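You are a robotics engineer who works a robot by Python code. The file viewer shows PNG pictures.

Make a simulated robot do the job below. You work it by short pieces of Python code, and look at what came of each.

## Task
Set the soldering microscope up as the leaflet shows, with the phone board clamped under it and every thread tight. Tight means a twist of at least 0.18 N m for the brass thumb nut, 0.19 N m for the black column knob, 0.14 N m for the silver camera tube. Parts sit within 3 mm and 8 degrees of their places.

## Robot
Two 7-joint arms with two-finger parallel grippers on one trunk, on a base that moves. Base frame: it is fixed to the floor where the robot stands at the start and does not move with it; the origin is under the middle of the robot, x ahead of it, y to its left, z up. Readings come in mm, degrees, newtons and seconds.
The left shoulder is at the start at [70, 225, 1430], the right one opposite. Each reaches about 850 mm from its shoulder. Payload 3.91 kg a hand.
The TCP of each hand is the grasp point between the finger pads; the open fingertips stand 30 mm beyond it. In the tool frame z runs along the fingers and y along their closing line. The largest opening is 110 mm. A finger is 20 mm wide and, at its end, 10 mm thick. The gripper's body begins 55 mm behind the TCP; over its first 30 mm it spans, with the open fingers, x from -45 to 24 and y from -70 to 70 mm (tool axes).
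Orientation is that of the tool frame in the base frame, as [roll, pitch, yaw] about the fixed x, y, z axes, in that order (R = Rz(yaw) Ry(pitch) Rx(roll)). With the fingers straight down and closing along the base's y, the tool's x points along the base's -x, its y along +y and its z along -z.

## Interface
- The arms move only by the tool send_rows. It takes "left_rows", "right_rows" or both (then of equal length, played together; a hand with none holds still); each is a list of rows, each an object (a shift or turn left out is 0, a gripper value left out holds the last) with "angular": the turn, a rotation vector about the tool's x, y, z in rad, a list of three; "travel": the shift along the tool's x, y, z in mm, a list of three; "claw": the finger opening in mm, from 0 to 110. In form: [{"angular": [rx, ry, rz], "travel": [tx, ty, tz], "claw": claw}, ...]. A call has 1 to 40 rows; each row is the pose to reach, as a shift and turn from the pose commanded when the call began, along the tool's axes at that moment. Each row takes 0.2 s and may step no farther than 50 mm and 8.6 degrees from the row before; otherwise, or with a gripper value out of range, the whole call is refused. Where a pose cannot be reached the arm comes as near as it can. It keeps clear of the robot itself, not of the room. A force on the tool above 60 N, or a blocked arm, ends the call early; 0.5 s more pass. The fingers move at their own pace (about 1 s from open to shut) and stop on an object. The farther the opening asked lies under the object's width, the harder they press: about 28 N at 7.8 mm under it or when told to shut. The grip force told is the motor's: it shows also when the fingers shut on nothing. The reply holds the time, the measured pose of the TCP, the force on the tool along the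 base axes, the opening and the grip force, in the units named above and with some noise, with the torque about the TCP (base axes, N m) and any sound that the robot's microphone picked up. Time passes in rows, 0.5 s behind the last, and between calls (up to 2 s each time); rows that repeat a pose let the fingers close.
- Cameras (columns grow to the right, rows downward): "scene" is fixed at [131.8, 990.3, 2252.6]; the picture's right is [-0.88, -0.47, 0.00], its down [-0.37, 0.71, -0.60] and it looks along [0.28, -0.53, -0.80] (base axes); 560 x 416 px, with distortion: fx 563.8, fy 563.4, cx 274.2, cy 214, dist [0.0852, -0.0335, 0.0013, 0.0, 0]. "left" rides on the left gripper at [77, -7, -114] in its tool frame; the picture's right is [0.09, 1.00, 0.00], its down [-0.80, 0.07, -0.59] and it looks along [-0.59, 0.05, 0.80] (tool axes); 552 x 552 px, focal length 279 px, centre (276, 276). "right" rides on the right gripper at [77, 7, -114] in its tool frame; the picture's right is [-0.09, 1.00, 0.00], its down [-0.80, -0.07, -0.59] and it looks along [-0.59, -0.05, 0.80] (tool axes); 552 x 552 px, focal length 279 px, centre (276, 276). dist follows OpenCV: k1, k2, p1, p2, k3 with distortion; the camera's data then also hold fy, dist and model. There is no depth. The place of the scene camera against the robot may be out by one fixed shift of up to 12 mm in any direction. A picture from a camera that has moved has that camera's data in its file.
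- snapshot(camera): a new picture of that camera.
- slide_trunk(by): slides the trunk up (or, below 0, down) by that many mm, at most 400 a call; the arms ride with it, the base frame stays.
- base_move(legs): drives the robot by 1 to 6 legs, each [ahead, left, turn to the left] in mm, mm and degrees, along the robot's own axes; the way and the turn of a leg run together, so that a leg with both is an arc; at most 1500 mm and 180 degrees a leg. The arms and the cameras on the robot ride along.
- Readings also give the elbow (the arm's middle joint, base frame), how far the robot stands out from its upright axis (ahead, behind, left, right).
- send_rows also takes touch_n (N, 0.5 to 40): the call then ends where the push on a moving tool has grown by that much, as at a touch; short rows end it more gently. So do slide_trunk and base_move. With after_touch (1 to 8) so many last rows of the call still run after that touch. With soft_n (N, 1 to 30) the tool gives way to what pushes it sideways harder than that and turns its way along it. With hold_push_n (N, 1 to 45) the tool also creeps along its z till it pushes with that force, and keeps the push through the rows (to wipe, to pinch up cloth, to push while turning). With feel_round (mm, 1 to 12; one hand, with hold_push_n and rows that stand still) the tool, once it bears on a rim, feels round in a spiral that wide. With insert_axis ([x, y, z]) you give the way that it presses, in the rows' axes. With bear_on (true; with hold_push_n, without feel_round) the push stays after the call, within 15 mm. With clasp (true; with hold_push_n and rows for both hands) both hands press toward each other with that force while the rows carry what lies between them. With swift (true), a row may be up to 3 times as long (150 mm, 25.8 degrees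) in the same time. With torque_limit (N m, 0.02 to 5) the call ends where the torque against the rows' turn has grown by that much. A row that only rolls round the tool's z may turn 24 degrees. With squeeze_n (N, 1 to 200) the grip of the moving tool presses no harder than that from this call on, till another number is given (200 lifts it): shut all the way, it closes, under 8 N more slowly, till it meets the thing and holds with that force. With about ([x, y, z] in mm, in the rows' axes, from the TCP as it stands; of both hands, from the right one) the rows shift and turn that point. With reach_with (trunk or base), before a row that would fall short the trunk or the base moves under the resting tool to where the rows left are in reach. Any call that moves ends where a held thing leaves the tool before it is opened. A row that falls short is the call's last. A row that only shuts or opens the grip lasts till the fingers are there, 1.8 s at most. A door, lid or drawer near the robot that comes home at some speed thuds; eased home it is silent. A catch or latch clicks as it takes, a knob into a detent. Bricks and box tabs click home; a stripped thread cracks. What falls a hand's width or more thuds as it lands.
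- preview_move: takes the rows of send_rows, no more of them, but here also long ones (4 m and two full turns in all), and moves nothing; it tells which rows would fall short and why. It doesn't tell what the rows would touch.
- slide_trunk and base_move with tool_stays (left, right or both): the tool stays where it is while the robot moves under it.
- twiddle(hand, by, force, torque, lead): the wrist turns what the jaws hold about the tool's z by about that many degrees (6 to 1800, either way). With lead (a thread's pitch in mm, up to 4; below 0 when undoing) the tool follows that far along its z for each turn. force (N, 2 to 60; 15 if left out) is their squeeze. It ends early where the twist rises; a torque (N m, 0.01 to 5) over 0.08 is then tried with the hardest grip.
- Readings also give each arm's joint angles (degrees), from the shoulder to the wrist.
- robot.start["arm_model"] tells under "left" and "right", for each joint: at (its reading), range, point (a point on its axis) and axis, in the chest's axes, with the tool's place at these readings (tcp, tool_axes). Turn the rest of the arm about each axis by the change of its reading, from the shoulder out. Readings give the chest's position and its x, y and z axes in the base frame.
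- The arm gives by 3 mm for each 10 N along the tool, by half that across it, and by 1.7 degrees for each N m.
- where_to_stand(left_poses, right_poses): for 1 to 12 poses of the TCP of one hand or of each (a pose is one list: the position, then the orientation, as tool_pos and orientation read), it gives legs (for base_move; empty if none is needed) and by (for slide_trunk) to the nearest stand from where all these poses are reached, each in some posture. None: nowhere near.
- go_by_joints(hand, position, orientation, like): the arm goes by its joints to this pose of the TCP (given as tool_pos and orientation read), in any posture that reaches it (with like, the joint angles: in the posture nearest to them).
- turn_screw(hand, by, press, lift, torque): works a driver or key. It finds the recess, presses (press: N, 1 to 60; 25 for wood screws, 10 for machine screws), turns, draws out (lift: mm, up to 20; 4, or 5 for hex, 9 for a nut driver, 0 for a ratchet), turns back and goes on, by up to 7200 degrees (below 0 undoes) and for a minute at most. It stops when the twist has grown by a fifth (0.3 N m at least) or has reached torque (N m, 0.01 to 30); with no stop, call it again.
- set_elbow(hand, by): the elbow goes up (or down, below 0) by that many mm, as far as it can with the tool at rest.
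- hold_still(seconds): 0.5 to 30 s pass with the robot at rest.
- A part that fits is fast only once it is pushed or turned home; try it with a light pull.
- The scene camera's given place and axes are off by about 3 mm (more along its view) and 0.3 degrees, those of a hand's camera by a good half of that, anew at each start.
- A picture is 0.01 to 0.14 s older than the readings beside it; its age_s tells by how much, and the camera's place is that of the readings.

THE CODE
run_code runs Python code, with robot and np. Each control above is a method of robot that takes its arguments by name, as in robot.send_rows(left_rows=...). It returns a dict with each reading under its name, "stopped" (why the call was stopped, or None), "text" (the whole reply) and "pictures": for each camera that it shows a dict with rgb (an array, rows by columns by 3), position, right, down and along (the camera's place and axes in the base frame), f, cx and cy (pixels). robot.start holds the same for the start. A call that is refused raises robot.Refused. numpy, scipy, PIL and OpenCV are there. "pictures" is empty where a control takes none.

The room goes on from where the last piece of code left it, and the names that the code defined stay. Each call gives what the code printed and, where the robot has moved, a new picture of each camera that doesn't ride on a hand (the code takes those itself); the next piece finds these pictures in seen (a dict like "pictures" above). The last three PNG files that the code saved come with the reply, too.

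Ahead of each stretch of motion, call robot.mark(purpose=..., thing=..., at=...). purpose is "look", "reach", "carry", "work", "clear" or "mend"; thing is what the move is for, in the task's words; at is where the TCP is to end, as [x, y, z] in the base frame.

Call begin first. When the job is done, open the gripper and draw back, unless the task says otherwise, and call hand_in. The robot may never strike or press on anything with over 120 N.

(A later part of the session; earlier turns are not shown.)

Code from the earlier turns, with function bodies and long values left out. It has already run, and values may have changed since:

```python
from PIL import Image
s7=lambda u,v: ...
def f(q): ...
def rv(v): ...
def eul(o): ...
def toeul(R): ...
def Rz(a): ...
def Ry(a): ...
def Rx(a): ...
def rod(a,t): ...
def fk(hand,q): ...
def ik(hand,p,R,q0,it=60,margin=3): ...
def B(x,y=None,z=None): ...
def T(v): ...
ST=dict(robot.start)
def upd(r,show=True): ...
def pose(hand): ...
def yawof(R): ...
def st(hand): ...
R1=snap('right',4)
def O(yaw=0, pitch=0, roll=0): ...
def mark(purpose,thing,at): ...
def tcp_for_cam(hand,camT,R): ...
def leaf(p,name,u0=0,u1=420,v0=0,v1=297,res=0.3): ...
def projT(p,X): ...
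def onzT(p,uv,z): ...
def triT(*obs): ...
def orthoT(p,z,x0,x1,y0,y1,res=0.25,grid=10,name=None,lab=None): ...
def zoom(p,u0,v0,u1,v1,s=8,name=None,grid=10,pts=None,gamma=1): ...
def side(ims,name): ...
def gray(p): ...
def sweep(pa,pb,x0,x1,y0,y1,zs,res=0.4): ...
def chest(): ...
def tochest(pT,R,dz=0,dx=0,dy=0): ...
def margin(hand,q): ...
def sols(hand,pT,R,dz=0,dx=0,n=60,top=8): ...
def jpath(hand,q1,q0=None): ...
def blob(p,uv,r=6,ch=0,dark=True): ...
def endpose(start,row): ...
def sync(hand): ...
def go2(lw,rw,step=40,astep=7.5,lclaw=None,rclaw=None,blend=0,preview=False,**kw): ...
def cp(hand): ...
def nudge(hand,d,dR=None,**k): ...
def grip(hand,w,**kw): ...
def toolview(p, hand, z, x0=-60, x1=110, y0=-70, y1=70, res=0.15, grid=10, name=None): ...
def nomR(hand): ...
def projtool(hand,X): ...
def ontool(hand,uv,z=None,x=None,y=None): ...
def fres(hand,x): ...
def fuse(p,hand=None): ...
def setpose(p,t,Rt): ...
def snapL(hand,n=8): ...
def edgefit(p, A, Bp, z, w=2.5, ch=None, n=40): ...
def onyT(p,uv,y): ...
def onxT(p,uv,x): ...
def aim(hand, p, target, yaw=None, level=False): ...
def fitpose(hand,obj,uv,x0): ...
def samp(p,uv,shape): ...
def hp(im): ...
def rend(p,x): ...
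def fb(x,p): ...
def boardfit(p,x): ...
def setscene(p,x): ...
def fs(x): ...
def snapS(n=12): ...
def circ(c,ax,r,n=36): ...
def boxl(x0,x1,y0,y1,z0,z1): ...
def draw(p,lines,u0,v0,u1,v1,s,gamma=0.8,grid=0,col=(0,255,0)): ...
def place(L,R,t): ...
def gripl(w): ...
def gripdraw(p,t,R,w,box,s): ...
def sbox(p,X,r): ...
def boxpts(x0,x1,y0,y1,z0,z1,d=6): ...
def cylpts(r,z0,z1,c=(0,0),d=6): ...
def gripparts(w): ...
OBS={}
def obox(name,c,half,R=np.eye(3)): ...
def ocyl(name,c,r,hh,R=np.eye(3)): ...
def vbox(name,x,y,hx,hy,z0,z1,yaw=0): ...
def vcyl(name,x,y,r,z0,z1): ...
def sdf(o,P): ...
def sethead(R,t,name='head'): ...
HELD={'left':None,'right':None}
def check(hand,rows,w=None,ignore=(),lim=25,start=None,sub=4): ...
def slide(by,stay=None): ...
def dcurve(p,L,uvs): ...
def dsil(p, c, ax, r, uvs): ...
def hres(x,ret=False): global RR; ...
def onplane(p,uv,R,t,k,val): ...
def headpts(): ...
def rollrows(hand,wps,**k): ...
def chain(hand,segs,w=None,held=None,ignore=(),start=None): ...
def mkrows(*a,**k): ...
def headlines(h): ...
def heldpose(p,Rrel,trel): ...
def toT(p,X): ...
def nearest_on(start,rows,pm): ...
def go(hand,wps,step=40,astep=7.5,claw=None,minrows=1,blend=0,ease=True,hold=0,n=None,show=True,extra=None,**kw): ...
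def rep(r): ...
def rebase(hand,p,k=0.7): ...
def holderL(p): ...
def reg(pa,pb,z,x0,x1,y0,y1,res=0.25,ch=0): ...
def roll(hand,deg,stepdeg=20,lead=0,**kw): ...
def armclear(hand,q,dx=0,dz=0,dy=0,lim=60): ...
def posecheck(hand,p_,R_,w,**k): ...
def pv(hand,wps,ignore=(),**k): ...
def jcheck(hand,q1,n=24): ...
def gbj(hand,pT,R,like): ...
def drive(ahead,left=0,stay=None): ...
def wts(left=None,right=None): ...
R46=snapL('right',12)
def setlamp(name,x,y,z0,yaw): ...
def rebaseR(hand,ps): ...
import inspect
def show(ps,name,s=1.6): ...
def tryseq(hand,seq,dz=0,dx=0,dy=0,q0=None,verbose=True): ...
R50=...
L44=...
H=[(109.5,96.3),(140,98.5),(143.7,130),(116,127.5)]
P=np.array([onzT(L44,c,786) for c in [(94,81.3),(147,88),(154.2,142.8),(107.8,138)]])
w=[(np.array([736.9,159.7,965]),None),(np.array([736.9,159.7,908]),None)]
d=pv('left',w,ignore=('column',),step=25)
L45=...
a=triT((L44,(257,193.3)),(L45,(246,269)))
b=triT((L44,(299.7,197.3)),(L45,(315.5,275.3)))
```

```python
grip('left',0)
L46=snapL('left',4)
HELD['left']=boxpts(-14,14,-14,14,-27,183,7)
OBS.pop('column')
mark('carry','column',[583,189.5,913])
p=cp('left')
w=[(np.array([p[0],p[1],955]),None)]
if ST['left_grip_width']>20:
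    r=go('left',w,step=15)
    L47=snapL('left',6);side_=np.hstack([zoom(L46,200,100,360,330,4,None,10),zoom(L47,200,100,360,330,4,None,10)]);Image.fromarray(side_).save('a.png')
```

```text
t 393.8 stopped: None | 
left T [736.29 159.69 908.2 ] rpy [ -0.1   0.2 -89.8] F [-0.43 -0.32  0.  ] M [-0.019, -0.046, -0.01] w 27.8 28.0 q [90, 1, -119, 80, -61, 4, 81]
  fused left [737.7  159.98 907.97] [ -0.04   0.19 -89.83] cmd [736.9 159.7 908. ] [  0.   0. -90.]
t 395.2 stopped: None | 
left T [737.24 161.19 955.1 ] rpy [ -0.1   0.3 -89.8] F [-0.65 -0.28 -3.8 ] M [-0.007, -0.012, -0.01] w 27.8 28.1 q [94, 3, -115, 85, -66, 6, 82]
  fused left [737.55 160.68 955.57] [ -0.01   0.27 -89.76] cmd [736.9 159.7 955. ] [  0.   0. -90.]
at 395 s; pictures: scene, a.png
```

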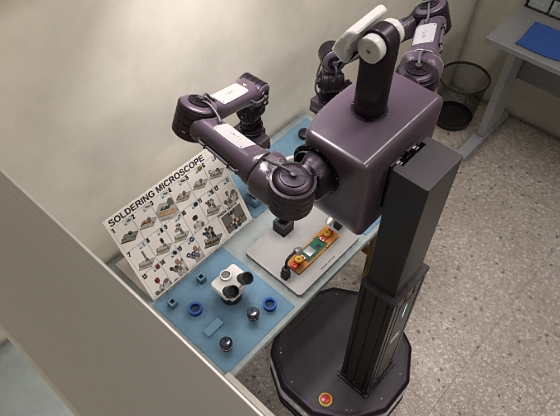

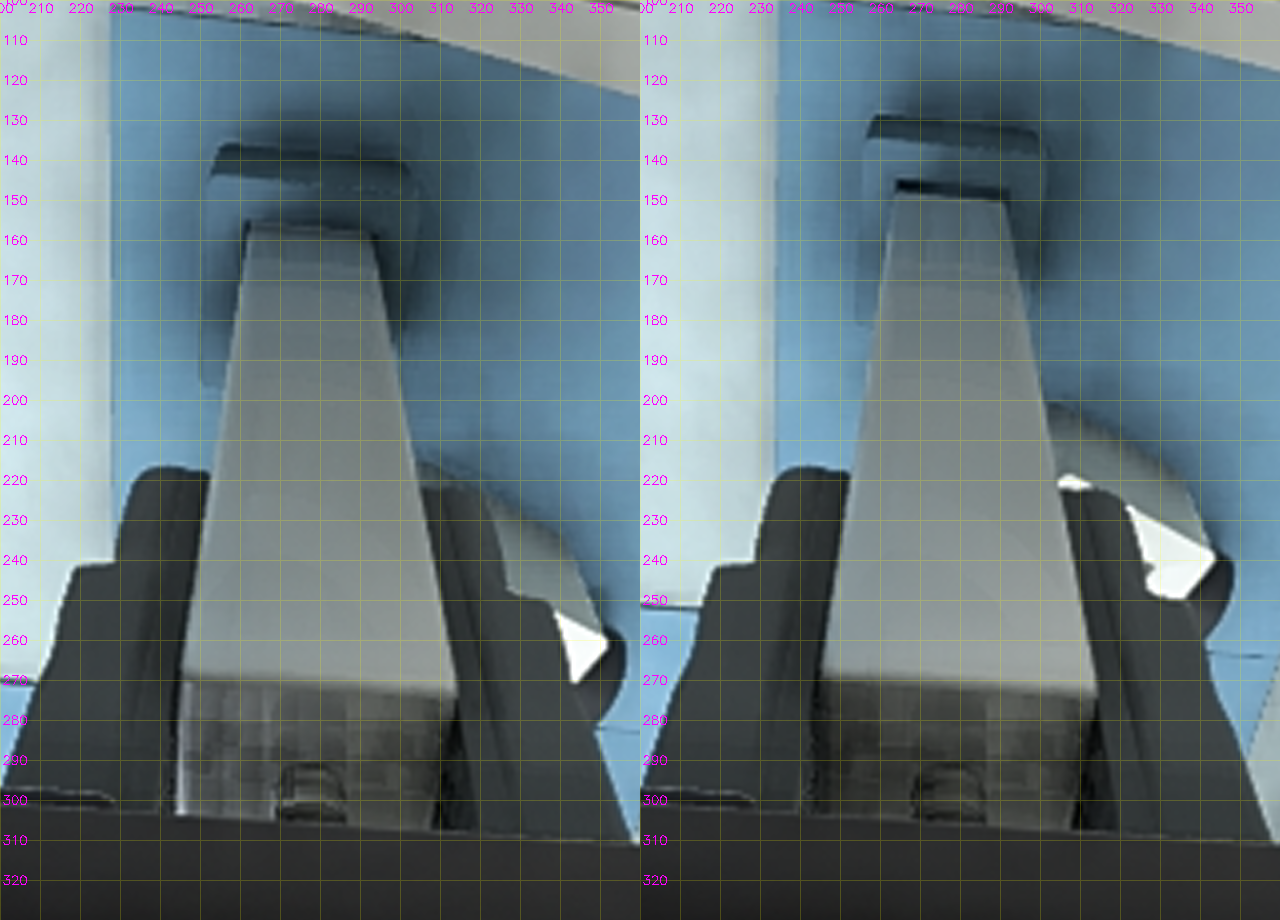

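```python
for z in (175,180,183): 
    a=ontool('left',(263.6,147.6),z=z);b=ontool('left',(291.4,149.8),z=z);print(a,b,np.linalg.norm(a-b))
a=ontool('left',(245.3,268.3),z=-26);b=ontool('left',(314.3,274),z=-26);print(a,b,np.linalg.norm(a-b))
w=[(np.array([736.9,159.7,990]),None),(np.array([581.5,189.3,990]),None),(np.array([581.5,189.3,980]),None)]
d=pv('left',w,blend=25,step=30)
if d>4:
    r=go('left',w,blend=25,step=30)
    L48=snapL('left',6);zoom(L48,230,110,330,210,9,'a.png',grid=10,gamma=0.7)
```

```text
[ 15.88 -13.64 175.  ] [ 16.26  13.25 175.  ] 26.898950719871802
[ 14.83 -13.76 180.  ] [ 15.22  13.6  180.  ] 27.363936402961315
[ 14.2  -13.82 183.  ] [ 14.59  13.82 183.  ] 27.642927812815024
[ 14.37 -13.5  -26.  ] [ 13.99  13.48 -26.  ] 26.976608580156793
8 rows: every row is in reach
clear: left [(11.0, 'held', 'colsock', 'row 8/8'), (16.4, 'held', 'colstand', 'row 1/8')]
t 397.3 stopped: None | 
left T [582.27 189.8  977.8 ] rpy [ -0.1   0.3 -89.8] F [-0.47  0.6  -4.3 ] M [-0.003, 0.051, -0.05] w 27.8 28.4 q [95, 9, -111, 119, -70, -5, 108]
  fused left [582.66 189.24 978.52] [ -0.1    0.27 -89.85] cmd [581.5 189.3 980. ] [  0.   0. -90.]
at 397 s; pictures: scene, a.png
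```

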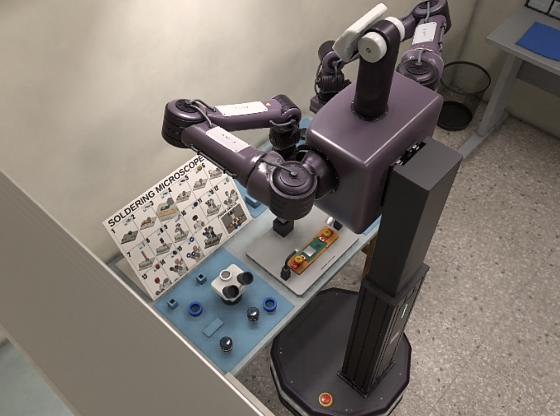

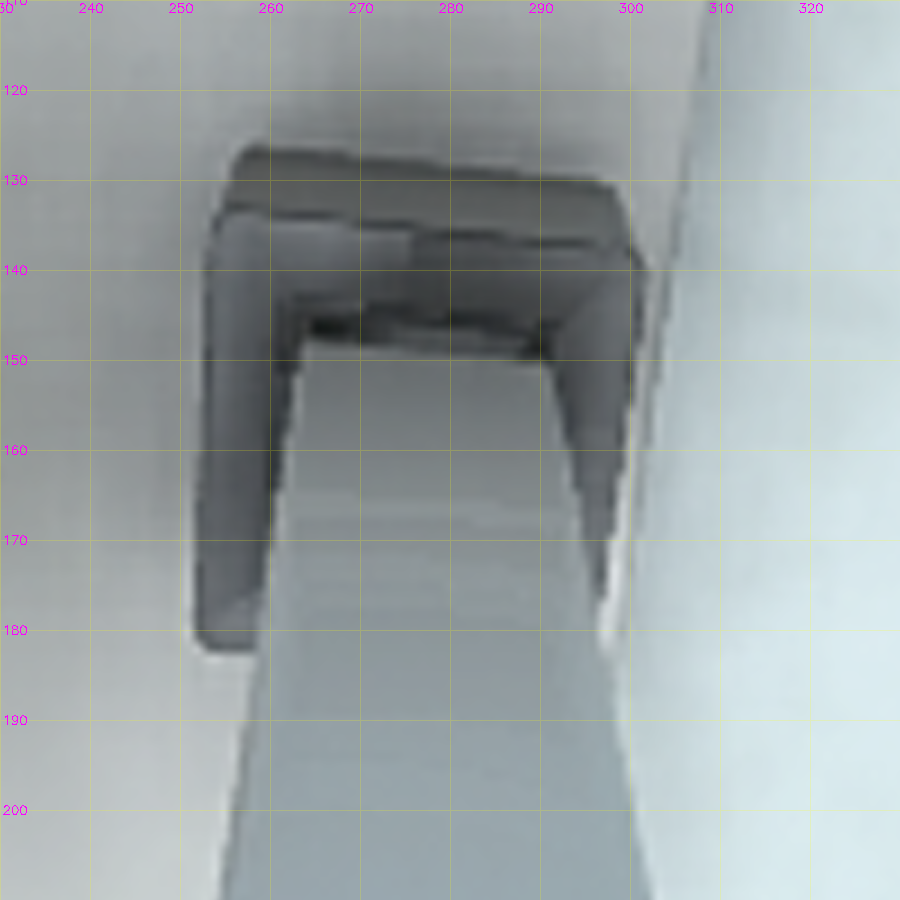

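```python
for z in (783,786):
    a,b,c=onzT(L48,(252.7,132.7),z),onzT(L48,(302.3,137.5),z),onzT(L48,(251.4,182.3),z);print(z,a,b,c,(b+c)/2,np.linalg.norm(a-b),np.linalg.norm(a-c))
print(triT((L44,(94,81.3)),(L48,(252.7,132.7))),triT((L44,(147,88)),(L48,(302.3,137.5))),triT((L44,(107.8,138)),(L48,(251.4,182.3))))
tipc=np.array([0.4,0,183.]);print(toT(L48,tipc))
```

```text
783 [556.4 214.5 783. ] [606.52 214.64 783.  ] [556.98 164.93 783.  ] [581.75 189.79 783.  ] 50.1242823858229 49.56692394951242
786 [556.59 214.99 786.  ] [606.22 215.13 786.  ] [557.16 165.9  786.  ] [581.69 190.52 786.  ] 49.639410183897546 49.08744329833674
(array([556.18, 213.84, 779.87]), [0.1, 0.1]) (array([606.62, 213.64, 780.94]), [0.7, 0.7]) (array([556.83, 164.12, 780.78]), [0.1, 0.1])
[582.32 190.49 795.52]
at 397 s; pictures: none, as the robot has not moved
```

```python
p=cp('left')+[-0.6,-1.2,0]
r=go('left',[(np.array([p[0],p[1],974]),None),(np.array([p[0],p[1],912]),None)],step=4,ease=False,touch_n=10)
L49=snapL('left',4);zoom(L49,210,110,350,250,6,'a.png',grid=10,gamma=0.7)
```

```text
t 401.2 stopped: stopped in row 17 (left hand): the force on the tool changed by as much as was asked; the commanded pose now lies on the row's line, as far along as the tool got | 
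left T [582.74 189.2  923.4 ] rpy [ -0.3   0.1 -89.8] F [ 0.16  0.97 -4.9 ] M [0.048, 0.013, 0.01] w 27.8 27.7 q [90, 7, -117, 114, -65, -10, 104]
  fused left [583.01 188.57 922.77] [ -0.27   0.09 -89.75] cmd [580.9 188.1 923.4] [  0.   0. -90.]
at 401 s; pictures: scene, a.png
```

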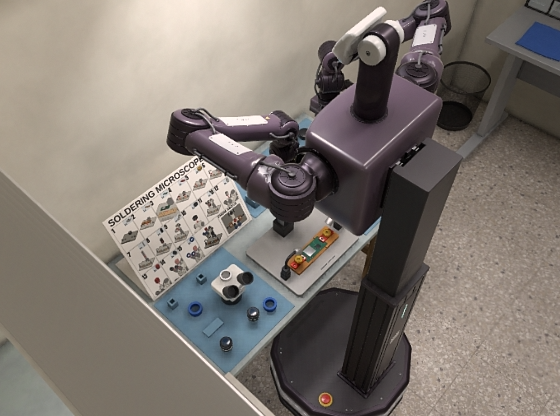

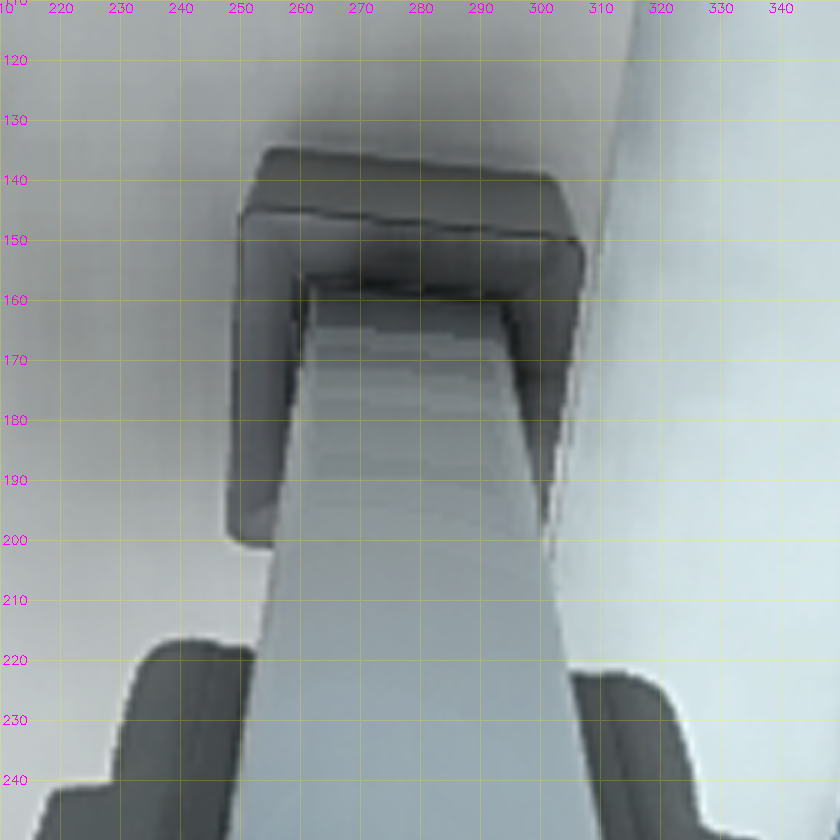

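```python
p=cp('left')
r=go('left',[(p+[0.6,0.4,-3.0],None)],step=3,ease=False,hold=2)
print(r.get('left_mean force'))
L50=snapL('left',3)
print(onzT(L50,(245.3,268.3),947))
```

```text
t 402.1 stopped: None | 
left T [582.48 189.03 923.4 ] rpy [ -0.2   0.1 -89.9] F [-0.13  0.9   4.7 ] M [0.061, -0.035, 0.01] w 27.8 27.9 q [90, 7, -117, 113, -65, -10, 104]
[-0.12, 1.27, 4.87]
  fused left [582.7  188.35 922.76] [ -0.18   0.12 -89.82] cmd [581.5 188.5 920.4] [  0.   0. -90.]
[569.1  201.33 947.  ]
at 402 s; pictures: scene
```

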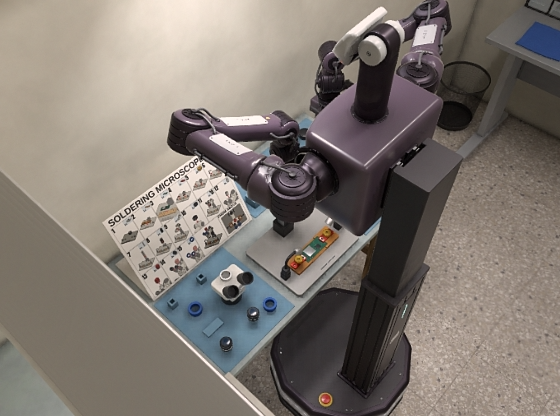

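```python
mark('clear','column',[582,189,1005])
grip('left',56);HELD['left']=None
p=cp('left')
r=go('left',[(np.array([p[0],p[1],1006]),None)],step=30)
L51=snapL('left',6);zoom(L51,235,120,325,250,7,'a.png',grid=10,gamma=0.8)
Image.fromarray(np.hstack([zoom(R50,100,0,240,100,6,None,10,None,0.6),zoom(R46,0,0,160,100,6,None,10,None,0.6)])).save('b.png')
zoom(R1,305,150,375,255,9,'c.png',10,None,0.6)
```

```text
t 403.5 stopped: None | 
left T [583.08 189.09 923.4 ] rpy [ -0.4   0.2 -89.9] F [ 0.28 -0.65  0.3 ] M [-0.034, 0.012, 0.05] w 55.8 0.0 q [90, 7, -117, 113, -65, -10, 104]
t 404.8 stopped: None | 
left T [ 581.08  190.   1004.6 ] rpy [  0.2   0.3 -89.8] F [-0.39 -0.1   0.  ] M [0.032, -0.002, 0.0] w 55.8 0.2 q [101, 10, -108, 122, -71, 1, 111]
  fused left [ 581.74  189.   1003.97] [  0.1    0.28 -89.76] cmd [ 581.5  188.5 1006. ] [  0.   0. -90.]
at 405 s; pictures: scene, a.png, b.png, c.png
```

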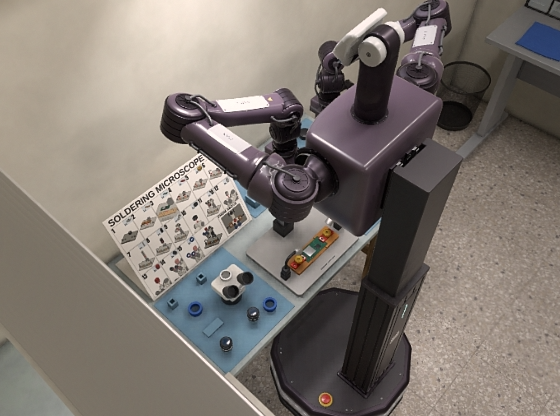

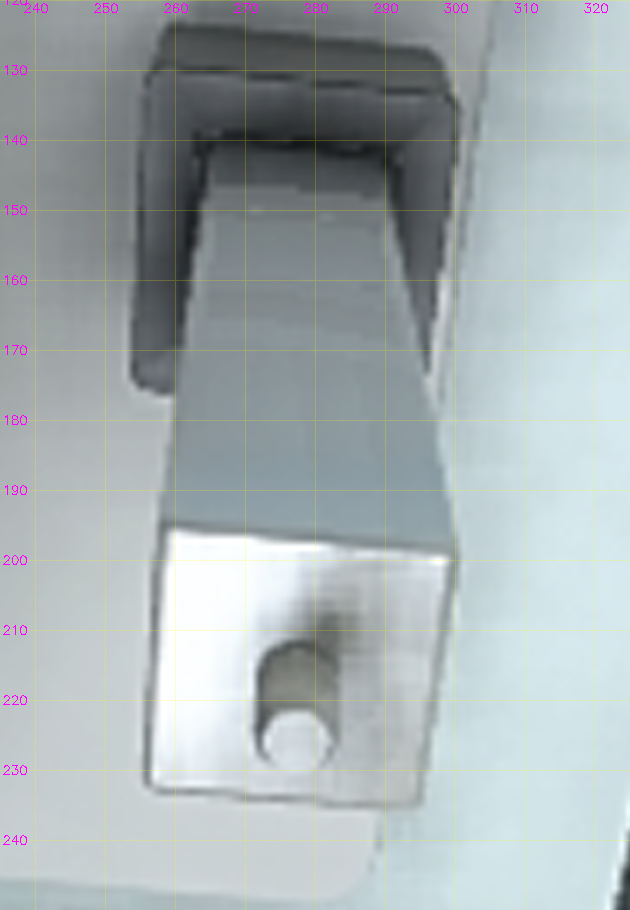

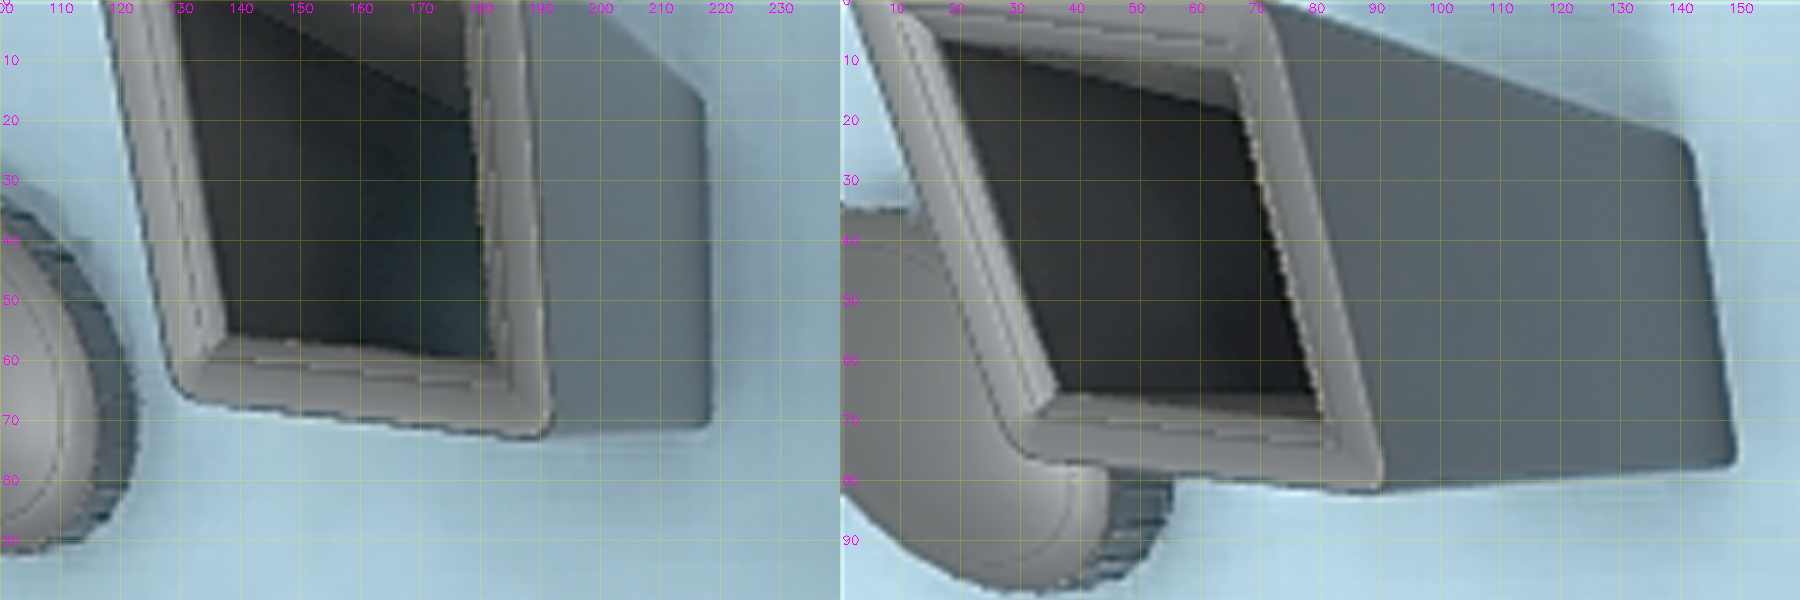

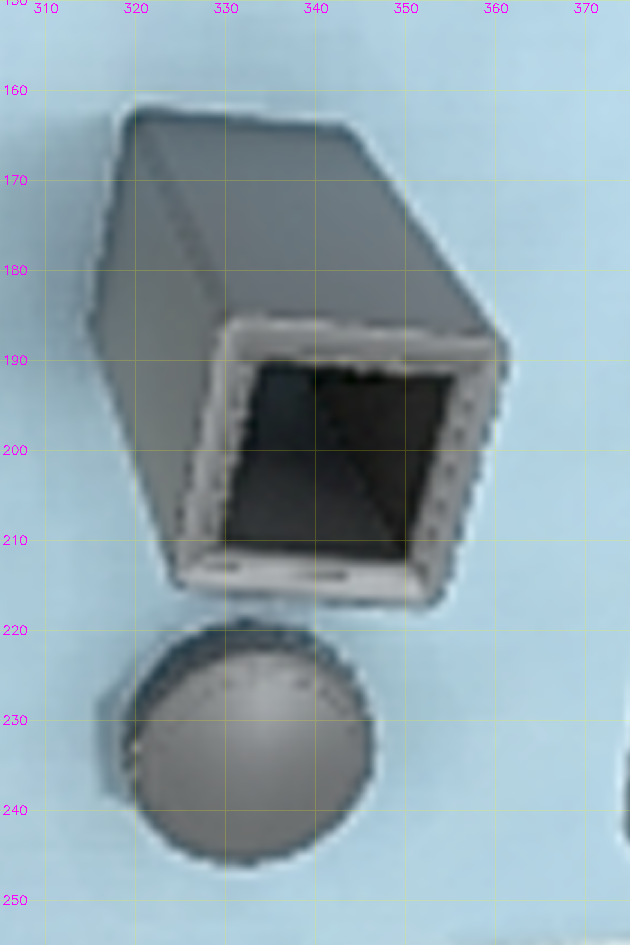

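```python
C=[(257.8,194.2),(300.5,198.3),(295.2,235.3),(255.5,232.3)]
for z in (944,947,950):
    P=np.array([onzT(L51,c,z) for c in C]);print(z,P.mean(0),[round(float(np.linalg.norm(P[i]-P[(i+1)%4])),1) for i in range(4)])
for z in (955,958,961): print(z,onzT(L51,(277.3,225.7),z),np.linalg.norm(onzT(L51,(272,225.3),z)-onzT(L51,(282.6,226),z)))
# sleeve top corners
print(triT((R50,(192.3,73.3)),(R46,(91,82.3)),(R1,(361.8,187))))
print(triT((R50,(128.5,66)),(R46,(28.8,75.8)),(R1,(354.5,217.8))))
print(triT((R50,(138,55.6)),(R46,(36.5,65.3)),(R1,(350.5,212.3))))
print(onzT(R50,(218.7,71.5),725),onzT(R50,(217.5,16),725),onzT(R46,(149.7,78),725),onzT(R46,(141.5,23),725))
P=np.array([onzT(R1,c,831) for c in [(329.3,184.6),(361.8,187),(354.5,217.8),(323.6,215.6)]]);print(P,P.mean(0))
```

```text
944 [582.51 187.79 944.  ] [27.6, 26.8, 27.8, 27.2]
947 [582.37 189.12 947.  ] [27.1, 26.3, 27.4, 26.7]
950 [582.22 190.45 950.  ] [26.6, 25.9, 26.9, 26.2]
955 [582.65 185.91 955.  ] 6.827736571112956
958 [582.49 187.36 958.  ] 6.702514628707245
961 [582.34 188.81 961.  ] 6.577292686301307
(array([ 700.65, -171.33,  832.72]), [0.8, 0.5, 1.2])
(array([ 740.44, -178.5 ,  834.72]), [1.0, 0.6, 0.7])
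(array([ 733.4 , -183.5 ,  832.01]), [0.8, 0.4, 0.7])
[ 701.41 -171.35  725.  ] [ 693.97 -210.78  725.  ] [ 700.29 -171.44  725.  ] [ 692.99 -211.56  725.  ]
[[ 693.1  -212.08  831.  ]
 [ 699.99 -170.89  831.  ]
 [ 741.73 -177.02  831.  ]
 [ 734.62 -218.91  831.  ]] [ 717.36 -194.73  831.  ]
at 405 s; pictures: none, as the robot has not moved
```

```python
vbox('column',582.3,189,14,14,738,947,0);vcyl('column',582.3,189,4,947,961)
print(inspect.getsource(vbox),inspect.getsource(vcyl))
lw=[(np.array([600,430,1015]),O(-170),100)];rw=[(np.array([717.4,-194.7,888]),O(80.5),66)]
d1=pv('left',lw);d2=pv('right',rw)
go2(lw,rw,preview=True)
```

```text
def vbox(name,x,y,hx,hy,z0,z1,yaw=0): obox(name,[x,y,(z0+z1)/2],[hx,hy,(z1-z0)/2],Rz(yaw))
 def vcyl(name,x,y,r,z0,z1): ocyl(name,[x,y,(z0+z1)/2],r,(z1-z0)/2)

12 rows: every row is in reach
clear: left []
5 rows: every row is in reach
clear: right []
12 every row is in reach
at 405 s; pictures: scene
```

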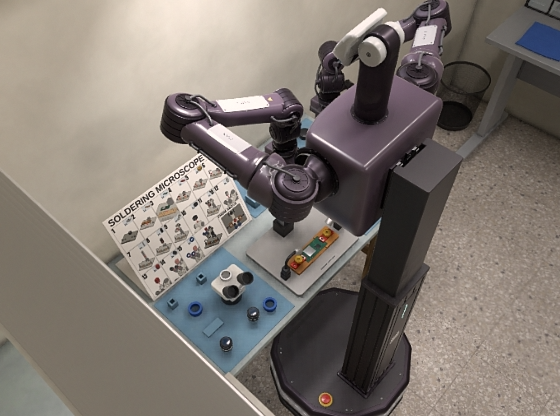

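```python
mark('reach','black sleeve',[717.4,-194.7,851])
go2(lw,rw)
R51=snapL('right',6);L52=snapL('left',6);show([R51,L52],'a.png');zoom(R51,220,140,330,280,7,'b.png',10,None,0.6)
```

```text
t 408.1 stopped: None | 
left T [ 598.25  429.99 1014.3 ] rpy [   0.     0.  -169.9] F [0.41 0.42 0.5 ] M [-0.019, -0.005, 0.04] w 100.4 0.0 q [116, 64, -129, 138, -72, -4, -10]
right T [ 716.05 -194.73  888.  ] rpy [ 0.3 -0.2 80.8] F [-0.65 -0.28  0.1 ] M [0.029, 0.008, 0.04] w 66.3 0.0 q [82, 67, -111, 93, -61, -5, 35]
  fused right [ 716.06 -193.85  889.28] [ 0.27 -0.29 80.82] cmd [ 717.4 -194.7  888. ] [ 0.   0.  80.5]
  fused left [ 598.84  428.8  1013.95] [   0.     -0.08 -169.93] cmd [ 600.  430. 1015.] [   0.    0. -170.]
at 408 s; pictures: scene, a.png, b.png
```

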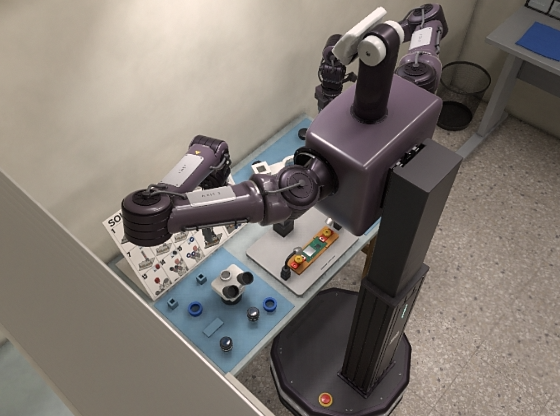

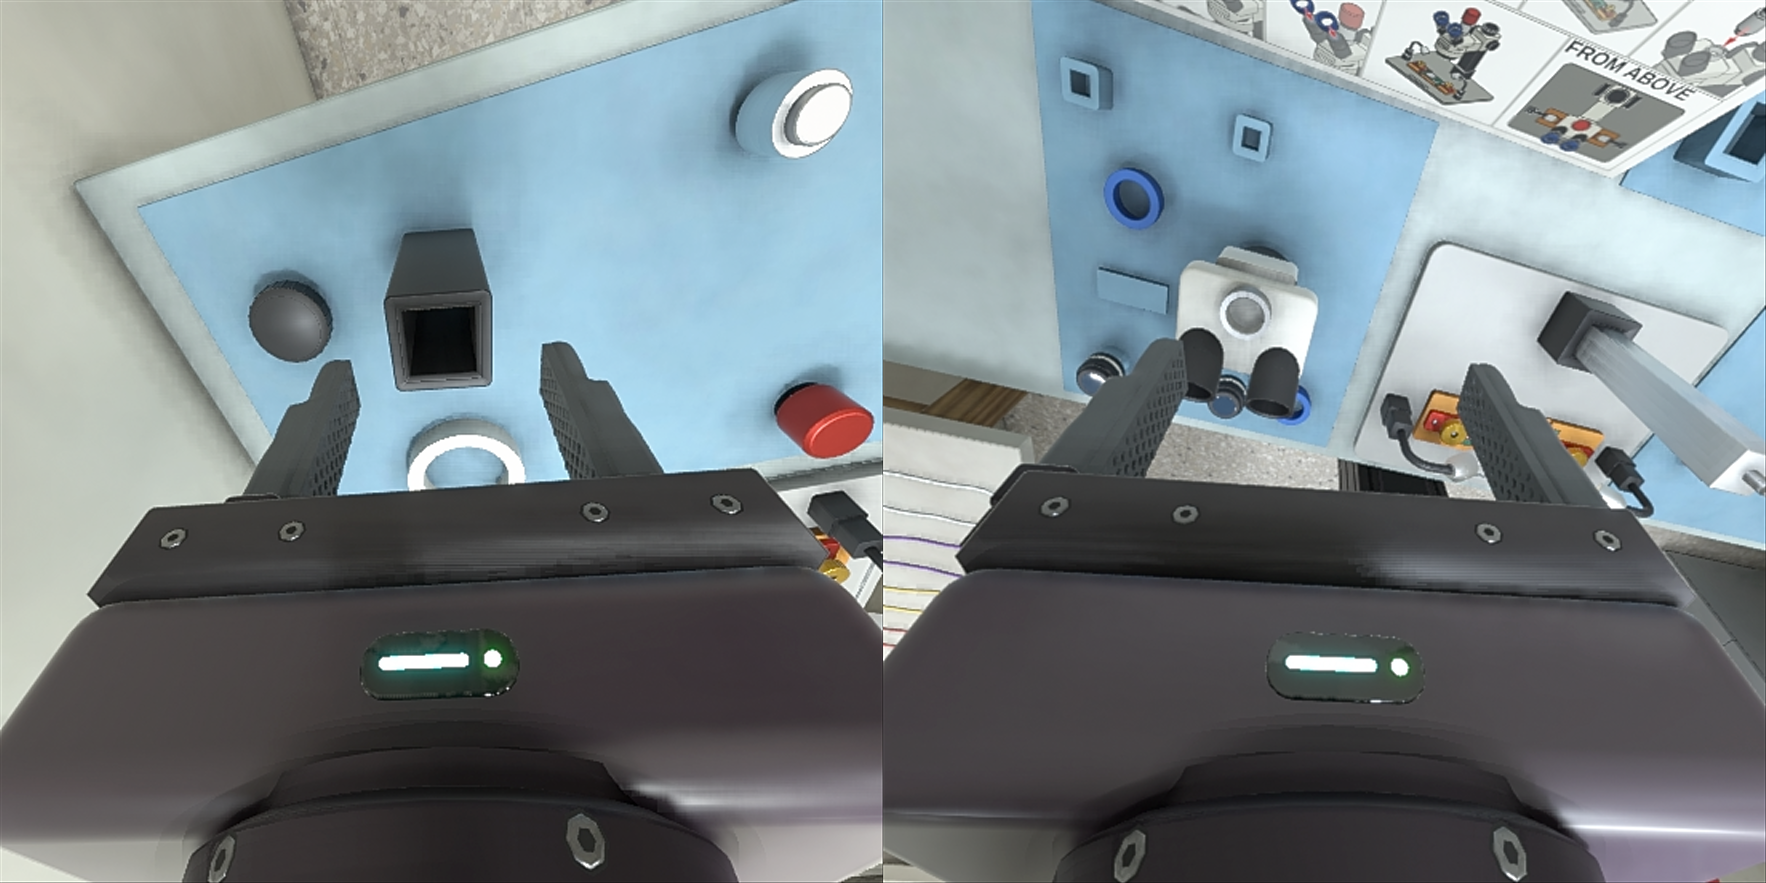

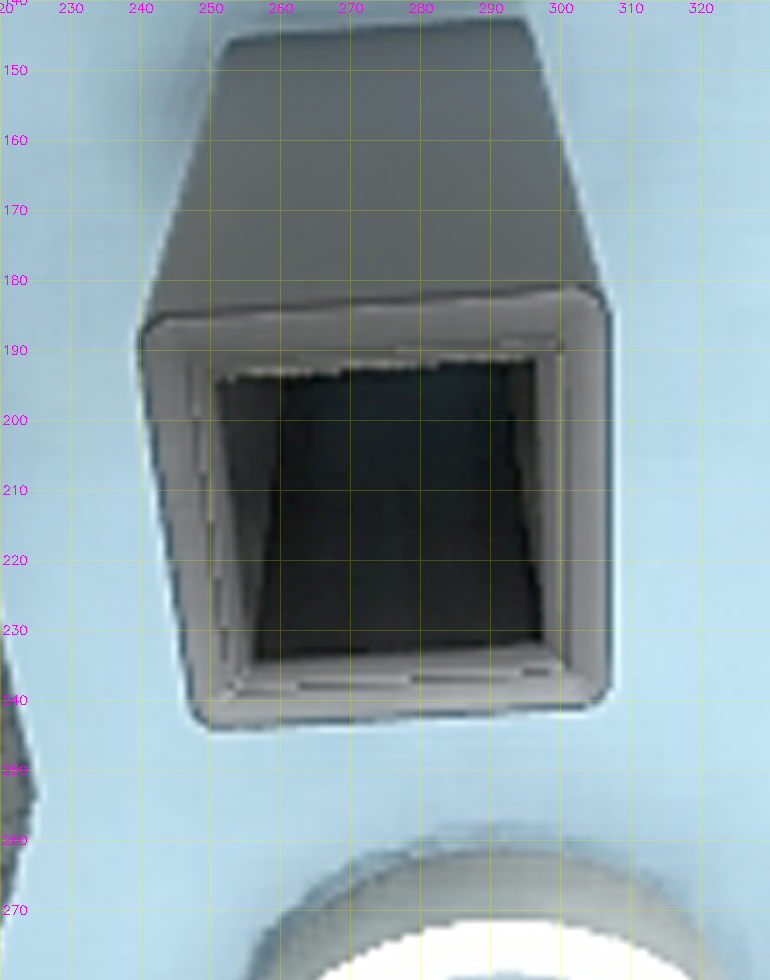

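```python
def quad(p,C,z):
    P=np.array([onzT(p,c,z) for c in C]);e=[P[(i+1)%4]-P[i] for i in range(4)]
    an=[(np.degrees(np.arctan2(v[1],v[0]))+45)%90-45 for v in e]
    print(z,P.mean(0),[round(float(np.linalg.norm(v)),1) for v in e],np.round(an,1));return P
C=[(239.2,185.3),(307.2,180.5),(307.2,240.5),(247.7,244.4)]
for z in (830,833,836): quad(R51,C,z)
print(onzT(R51,(251.3,145.6),725),onzT(R51,(295.3,142.4),725))
print(triT((R51,C[2]),(R50,(192.3,73.3)),(R46,(91,82.3))),triT((R51,C[3]),(R50,(128.5,66)),(R46,(28.8,75.8))))
quad(R51,[(251,194.3),(296.5,191),(297.5,231.5),(256,234.6)],831)
```

```text
830 [ 718.15 -193.89  830.  ] [42.2, 42.2, 42.3, 42.3] [-10.4 -10.5 -10.2 -10.7]
833 [ 717.82 -195.2   833.  ] [41.4, 41.4, 41.5, 41.6] [-10.4 -10.5 -10.2 -10.7]
836 [ 717.48 -196.52  836.  ] [40.7, 40.7, 40.8, 40.8] [-10.4 -10.5 -10.2 -10.7]
[ 734.14 -219.54  725.  ] [ 694.33 -212.1   725.  ]
(array([ 701.18, -171.32,  833.11]), [0.1, 0.2, 0.3]) (array([ 741.96, -178.72,  832.69]), [0.4, 0.4, 0.6])
831 [ 717.93 -194.97  831.  ] [28.7, 28.3, 28.7, 28.6] [-10.2 -10.5  -9.7 -10.5]
at 408 s; pictures: none, as the robot has not moved
```

```python
r=go('right',[(np.array([718.7,-195.7,860]),O(79.3),54),(np.array([718.7,-195.7,849]),O(79.3))],step=15)
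R52=snapL('right',3)
if abs(T(R52['ft'])[0]-717.8)<2.5:
    grip('right',0)
    R53=snapL('right',6);zoom(R53,200,130,350,320,5,'b.png',10,None,0.6)
```

```text
t 409.4 stopped: None | 
right T [ 718.77 -193.69  848.1 ] rpy [-0.1 -0.4 79.2] F [-0.84  1.22  0.  ] M [0.005, -0.019, 0.03] w 54.4 0.0 q [77, 63, -113, 88, -55, -4, 35]
  fused right [ 717.67 -194.13  848.45] [-0.04 -0.44 79.2 ] cmd [ 718.7 -195.7  849. ] [ 0.   0.  79.3]
t 410.9 stopped: None | 
right T [ 718.58 -193.74  848.5 ] rpy [ 0.  -0.3 79.2] F [ 0.2  -0.36  0.1 ] M [-0.025, 0.055, 0.05] w 41.4 27.3 q [77, 63, -113, 88, -55, -4, 35]
  fused right [ 717.89 -194.44  849.67] [ 0.04 -0.4  79.18] cmd [ 718.7 -195.7  849. ] [ 0.   0.  79.3]
at 411 s; pictures: scene, b.png
```

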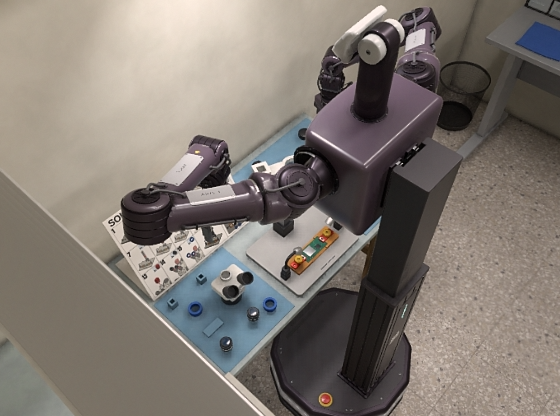

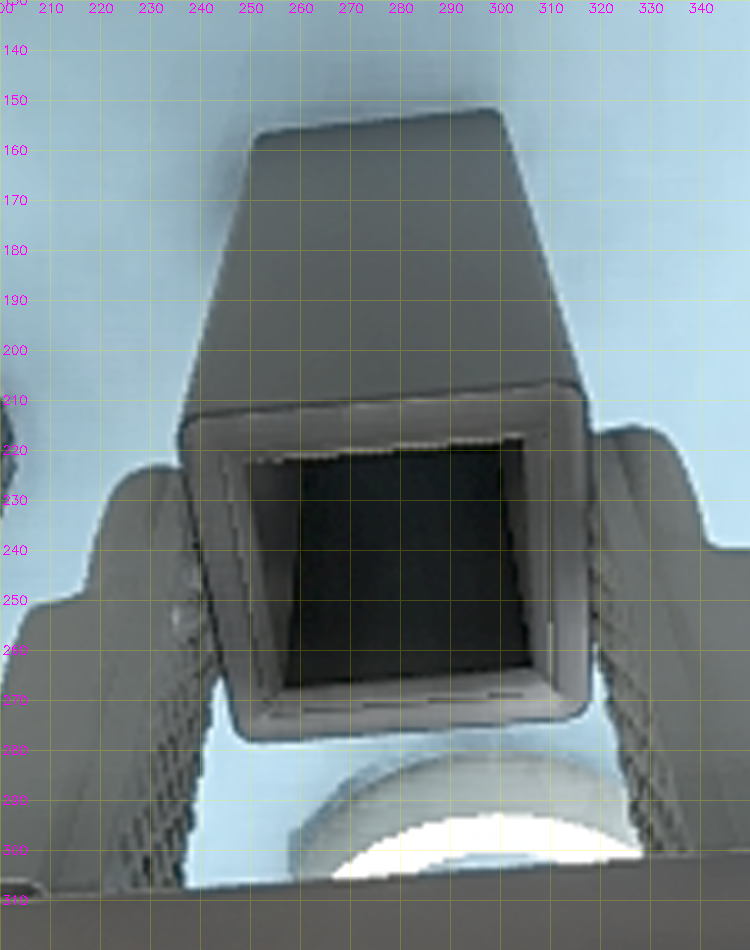

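```python
HELD['right']=boxpts(-21,21,-21,21,16,125,7);OBS.pop('sleeve')
w=[(np.array([718.7,-195.7,920]),None),(np.array([625,80,1104]),O(89.7)),(np.array([582.5,188.5,1104]),None),(np.array([582.5,188.5,1094]),None)]
d=pv('right',w,blend=40)
if d>4:
    mark('carry','black sleeve',[582,189,905])
    r=go('right',w,blend=40)
    R54=snapL('right',6);show([R54],'a.png');zoom(R54,220,110,340,290,6,'b.png',10,None,0.6)
```

```text
15 rows: every row is in reach
clear: right [(4.8, 'held', 'table', 'row 1/15'), (8.0, 'held', 'column', 'row 15/15')]
t 414.4 stopped: None | 
right T [ 580.62  188.64 1095.5 ] rpy [-0.1 -0.1 89.5] F [ 0.08 -0.7  -1.7 ] M [0.022, -0.005, 0.02] w 41.4 27.6 q [118, 14, -102, 128, -69, 18, 115]
  fused right [ 580.53  189.2  1096.56] [-0.05 -0.17 89.43] cmd [ 582.5  188.5 1094. ] [ 0.   0.  89.7]
at 414 s; pictures: scene, a.png, b.png
```

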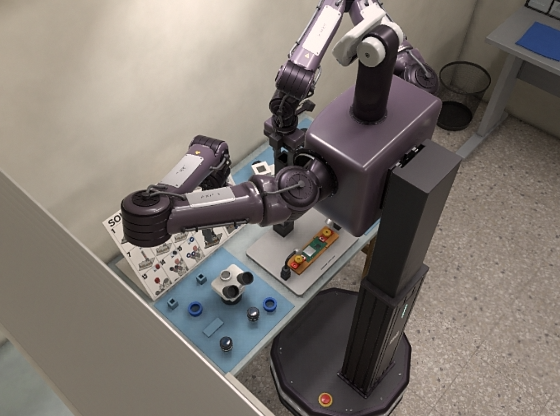

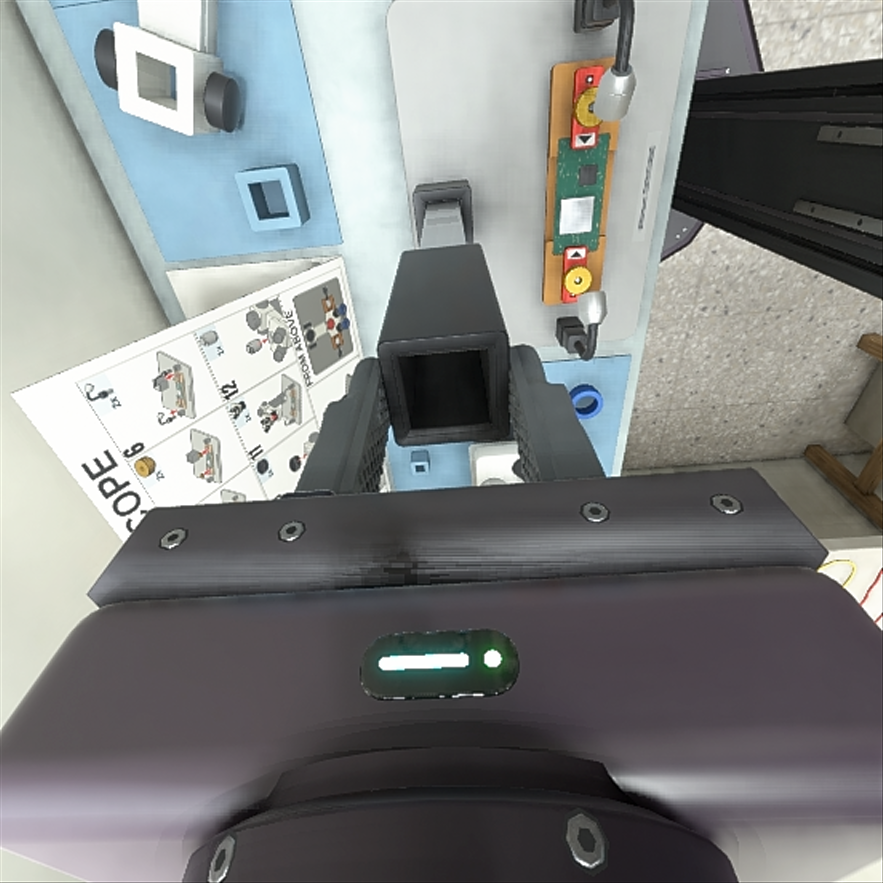

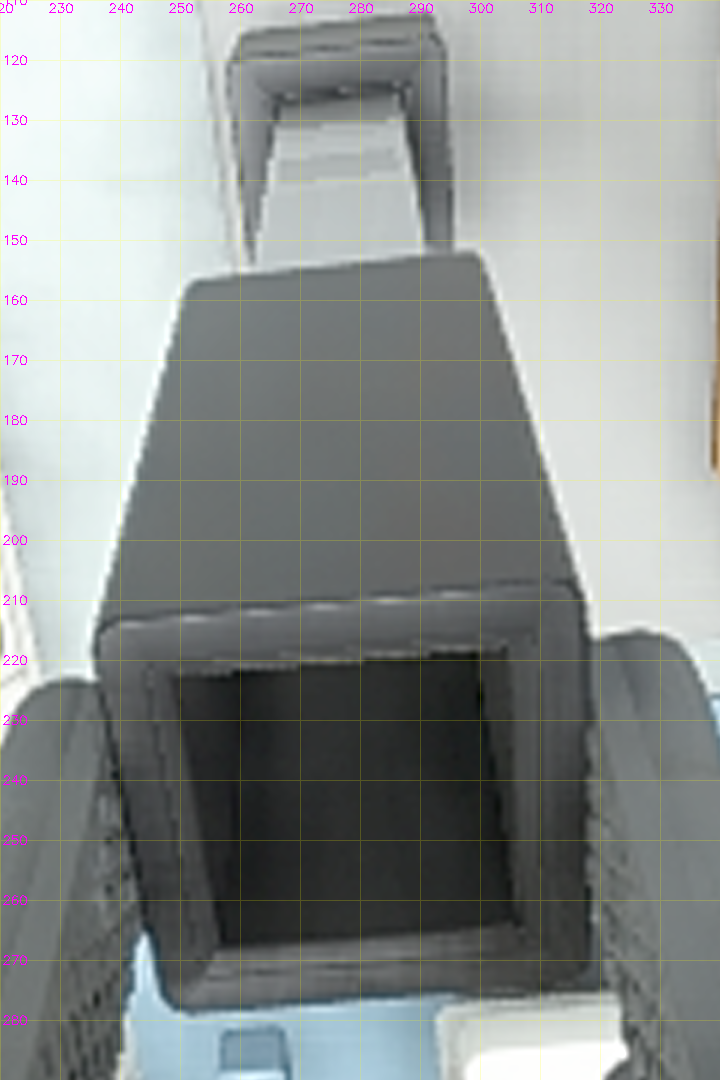

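```python
a,b=onzT(R54,(257.7,119.7),780.5),onzT(R54,(294.3,116.3),780.5);print('socket near edge',a,b,(a+b)/2)
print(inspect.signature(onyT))
for uv in((262.6,152),(290.3,150),(266.3,130),(287.5,129)): print(onyT(R54,uv,175.0))
a=ontool('right',(251,157),z=124.5);b=ontool('right',(300.3,151.7),z=124.5);print('bottom near edge',a,b,np.linalg.norm(a-b))
T4=np.array([ontool('right',c,z=16.3) for c in [(235.2,213.7),(317.5,205.8),(317.8,273.8),(247.3,279)]]);print(T4,T4.mean(0))
bot=(a+b)/2-[20.6,0,0];print(bot,toT(R54,bot))
L53=snapL('left',6);show([L53],'a.png');zoom(L53,440,200,552,400,6,'b.png',10,None,0.7)
```

```text
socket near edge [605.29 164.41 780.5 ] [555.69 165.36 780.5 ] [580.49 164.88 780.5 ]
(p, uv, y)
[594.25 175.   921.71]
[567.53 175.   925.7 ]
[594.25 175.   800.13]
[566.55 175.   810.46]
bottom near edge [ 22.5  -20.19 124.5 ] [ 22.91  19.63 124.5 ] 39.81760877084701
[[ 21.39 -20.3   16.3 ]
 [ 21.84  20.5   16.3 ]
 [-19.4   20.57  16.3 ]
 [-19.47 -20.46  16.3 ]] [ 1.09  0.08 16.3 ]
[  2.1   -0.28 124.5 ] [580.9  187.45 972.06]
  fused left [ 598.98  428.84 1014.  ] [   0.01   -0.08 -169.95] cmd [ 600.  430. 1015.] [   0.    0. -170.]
at 414 s; pictures: a.png, b.png
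```

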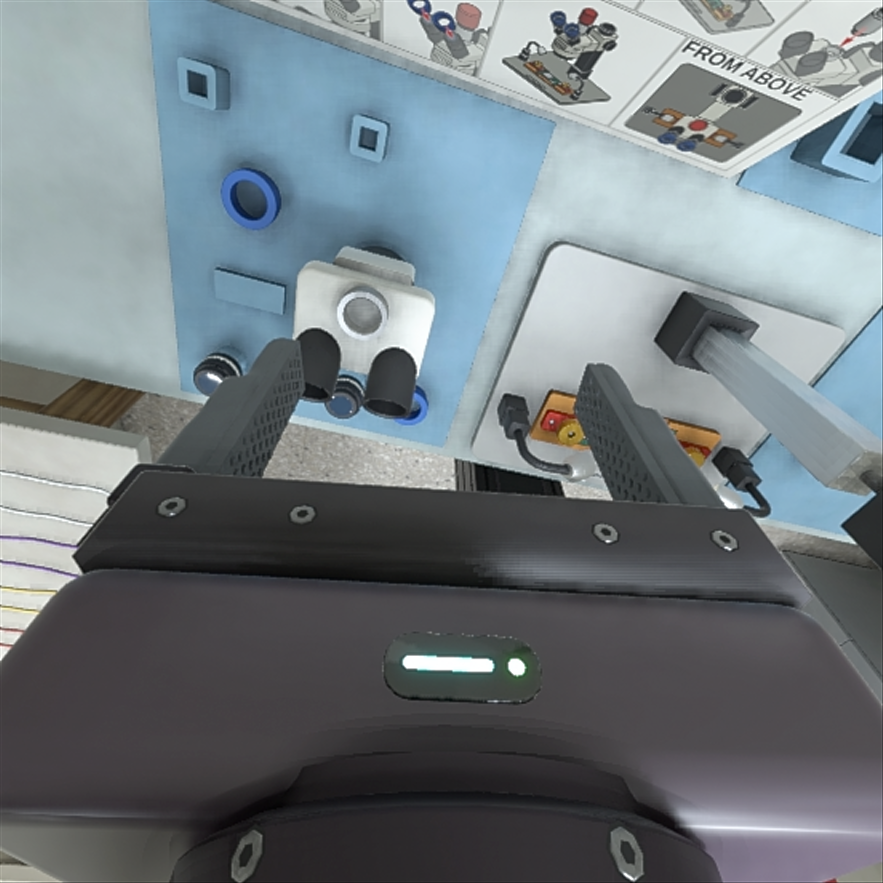

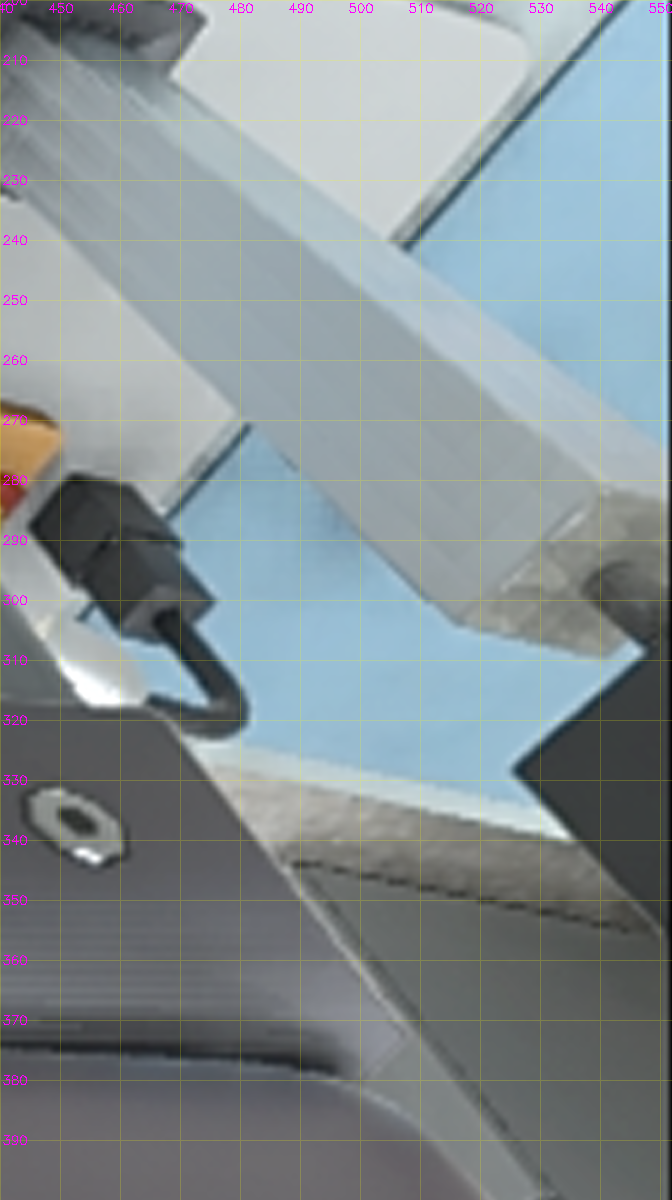

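```python
p=cp('right')+[0,1.6,0]
r=go('right',[(np.array([p[0],p[1],1075]),O(90))],step=6,touch_n=6)
R55=snapL('right',6);L54=snapL('left',6)
zoom(R55,240,105,320,175,10,'a.png',10,None,0.6);zoom(L54,480,250,552,350,10,'b.png',10,None,0.7)
bot=np.array([1.6,-0.2,124.5]);print(toT(R55,bot))
```

```text
t 416.4 stopped: None | 
right T [ 581.13  190.22 1075.9 ] rpy [-0.1 -0.  89.9] F [-0.75 -0.3  -1.5 ] M [0.017, 0.015, 0.02] w 41.4 28.0 q [115, 12, -105, 127, -68, 14, 114]
  fused right [ 580.51  190.76 1076.7 ] [-0.05 -0.06 89.88] cmd [ 582.5  190.1 1075. ] [ 0.  0. 90.]
  fused left [ 599.29  429.61 1013.34] [   0.12   -0.13 -169.83] cmd [ 600.  430. 1015.] [   0.    0. -170.]
[580.81 189.3  952.19]
at 416 s; pictures: scene, a.png, b.png
```

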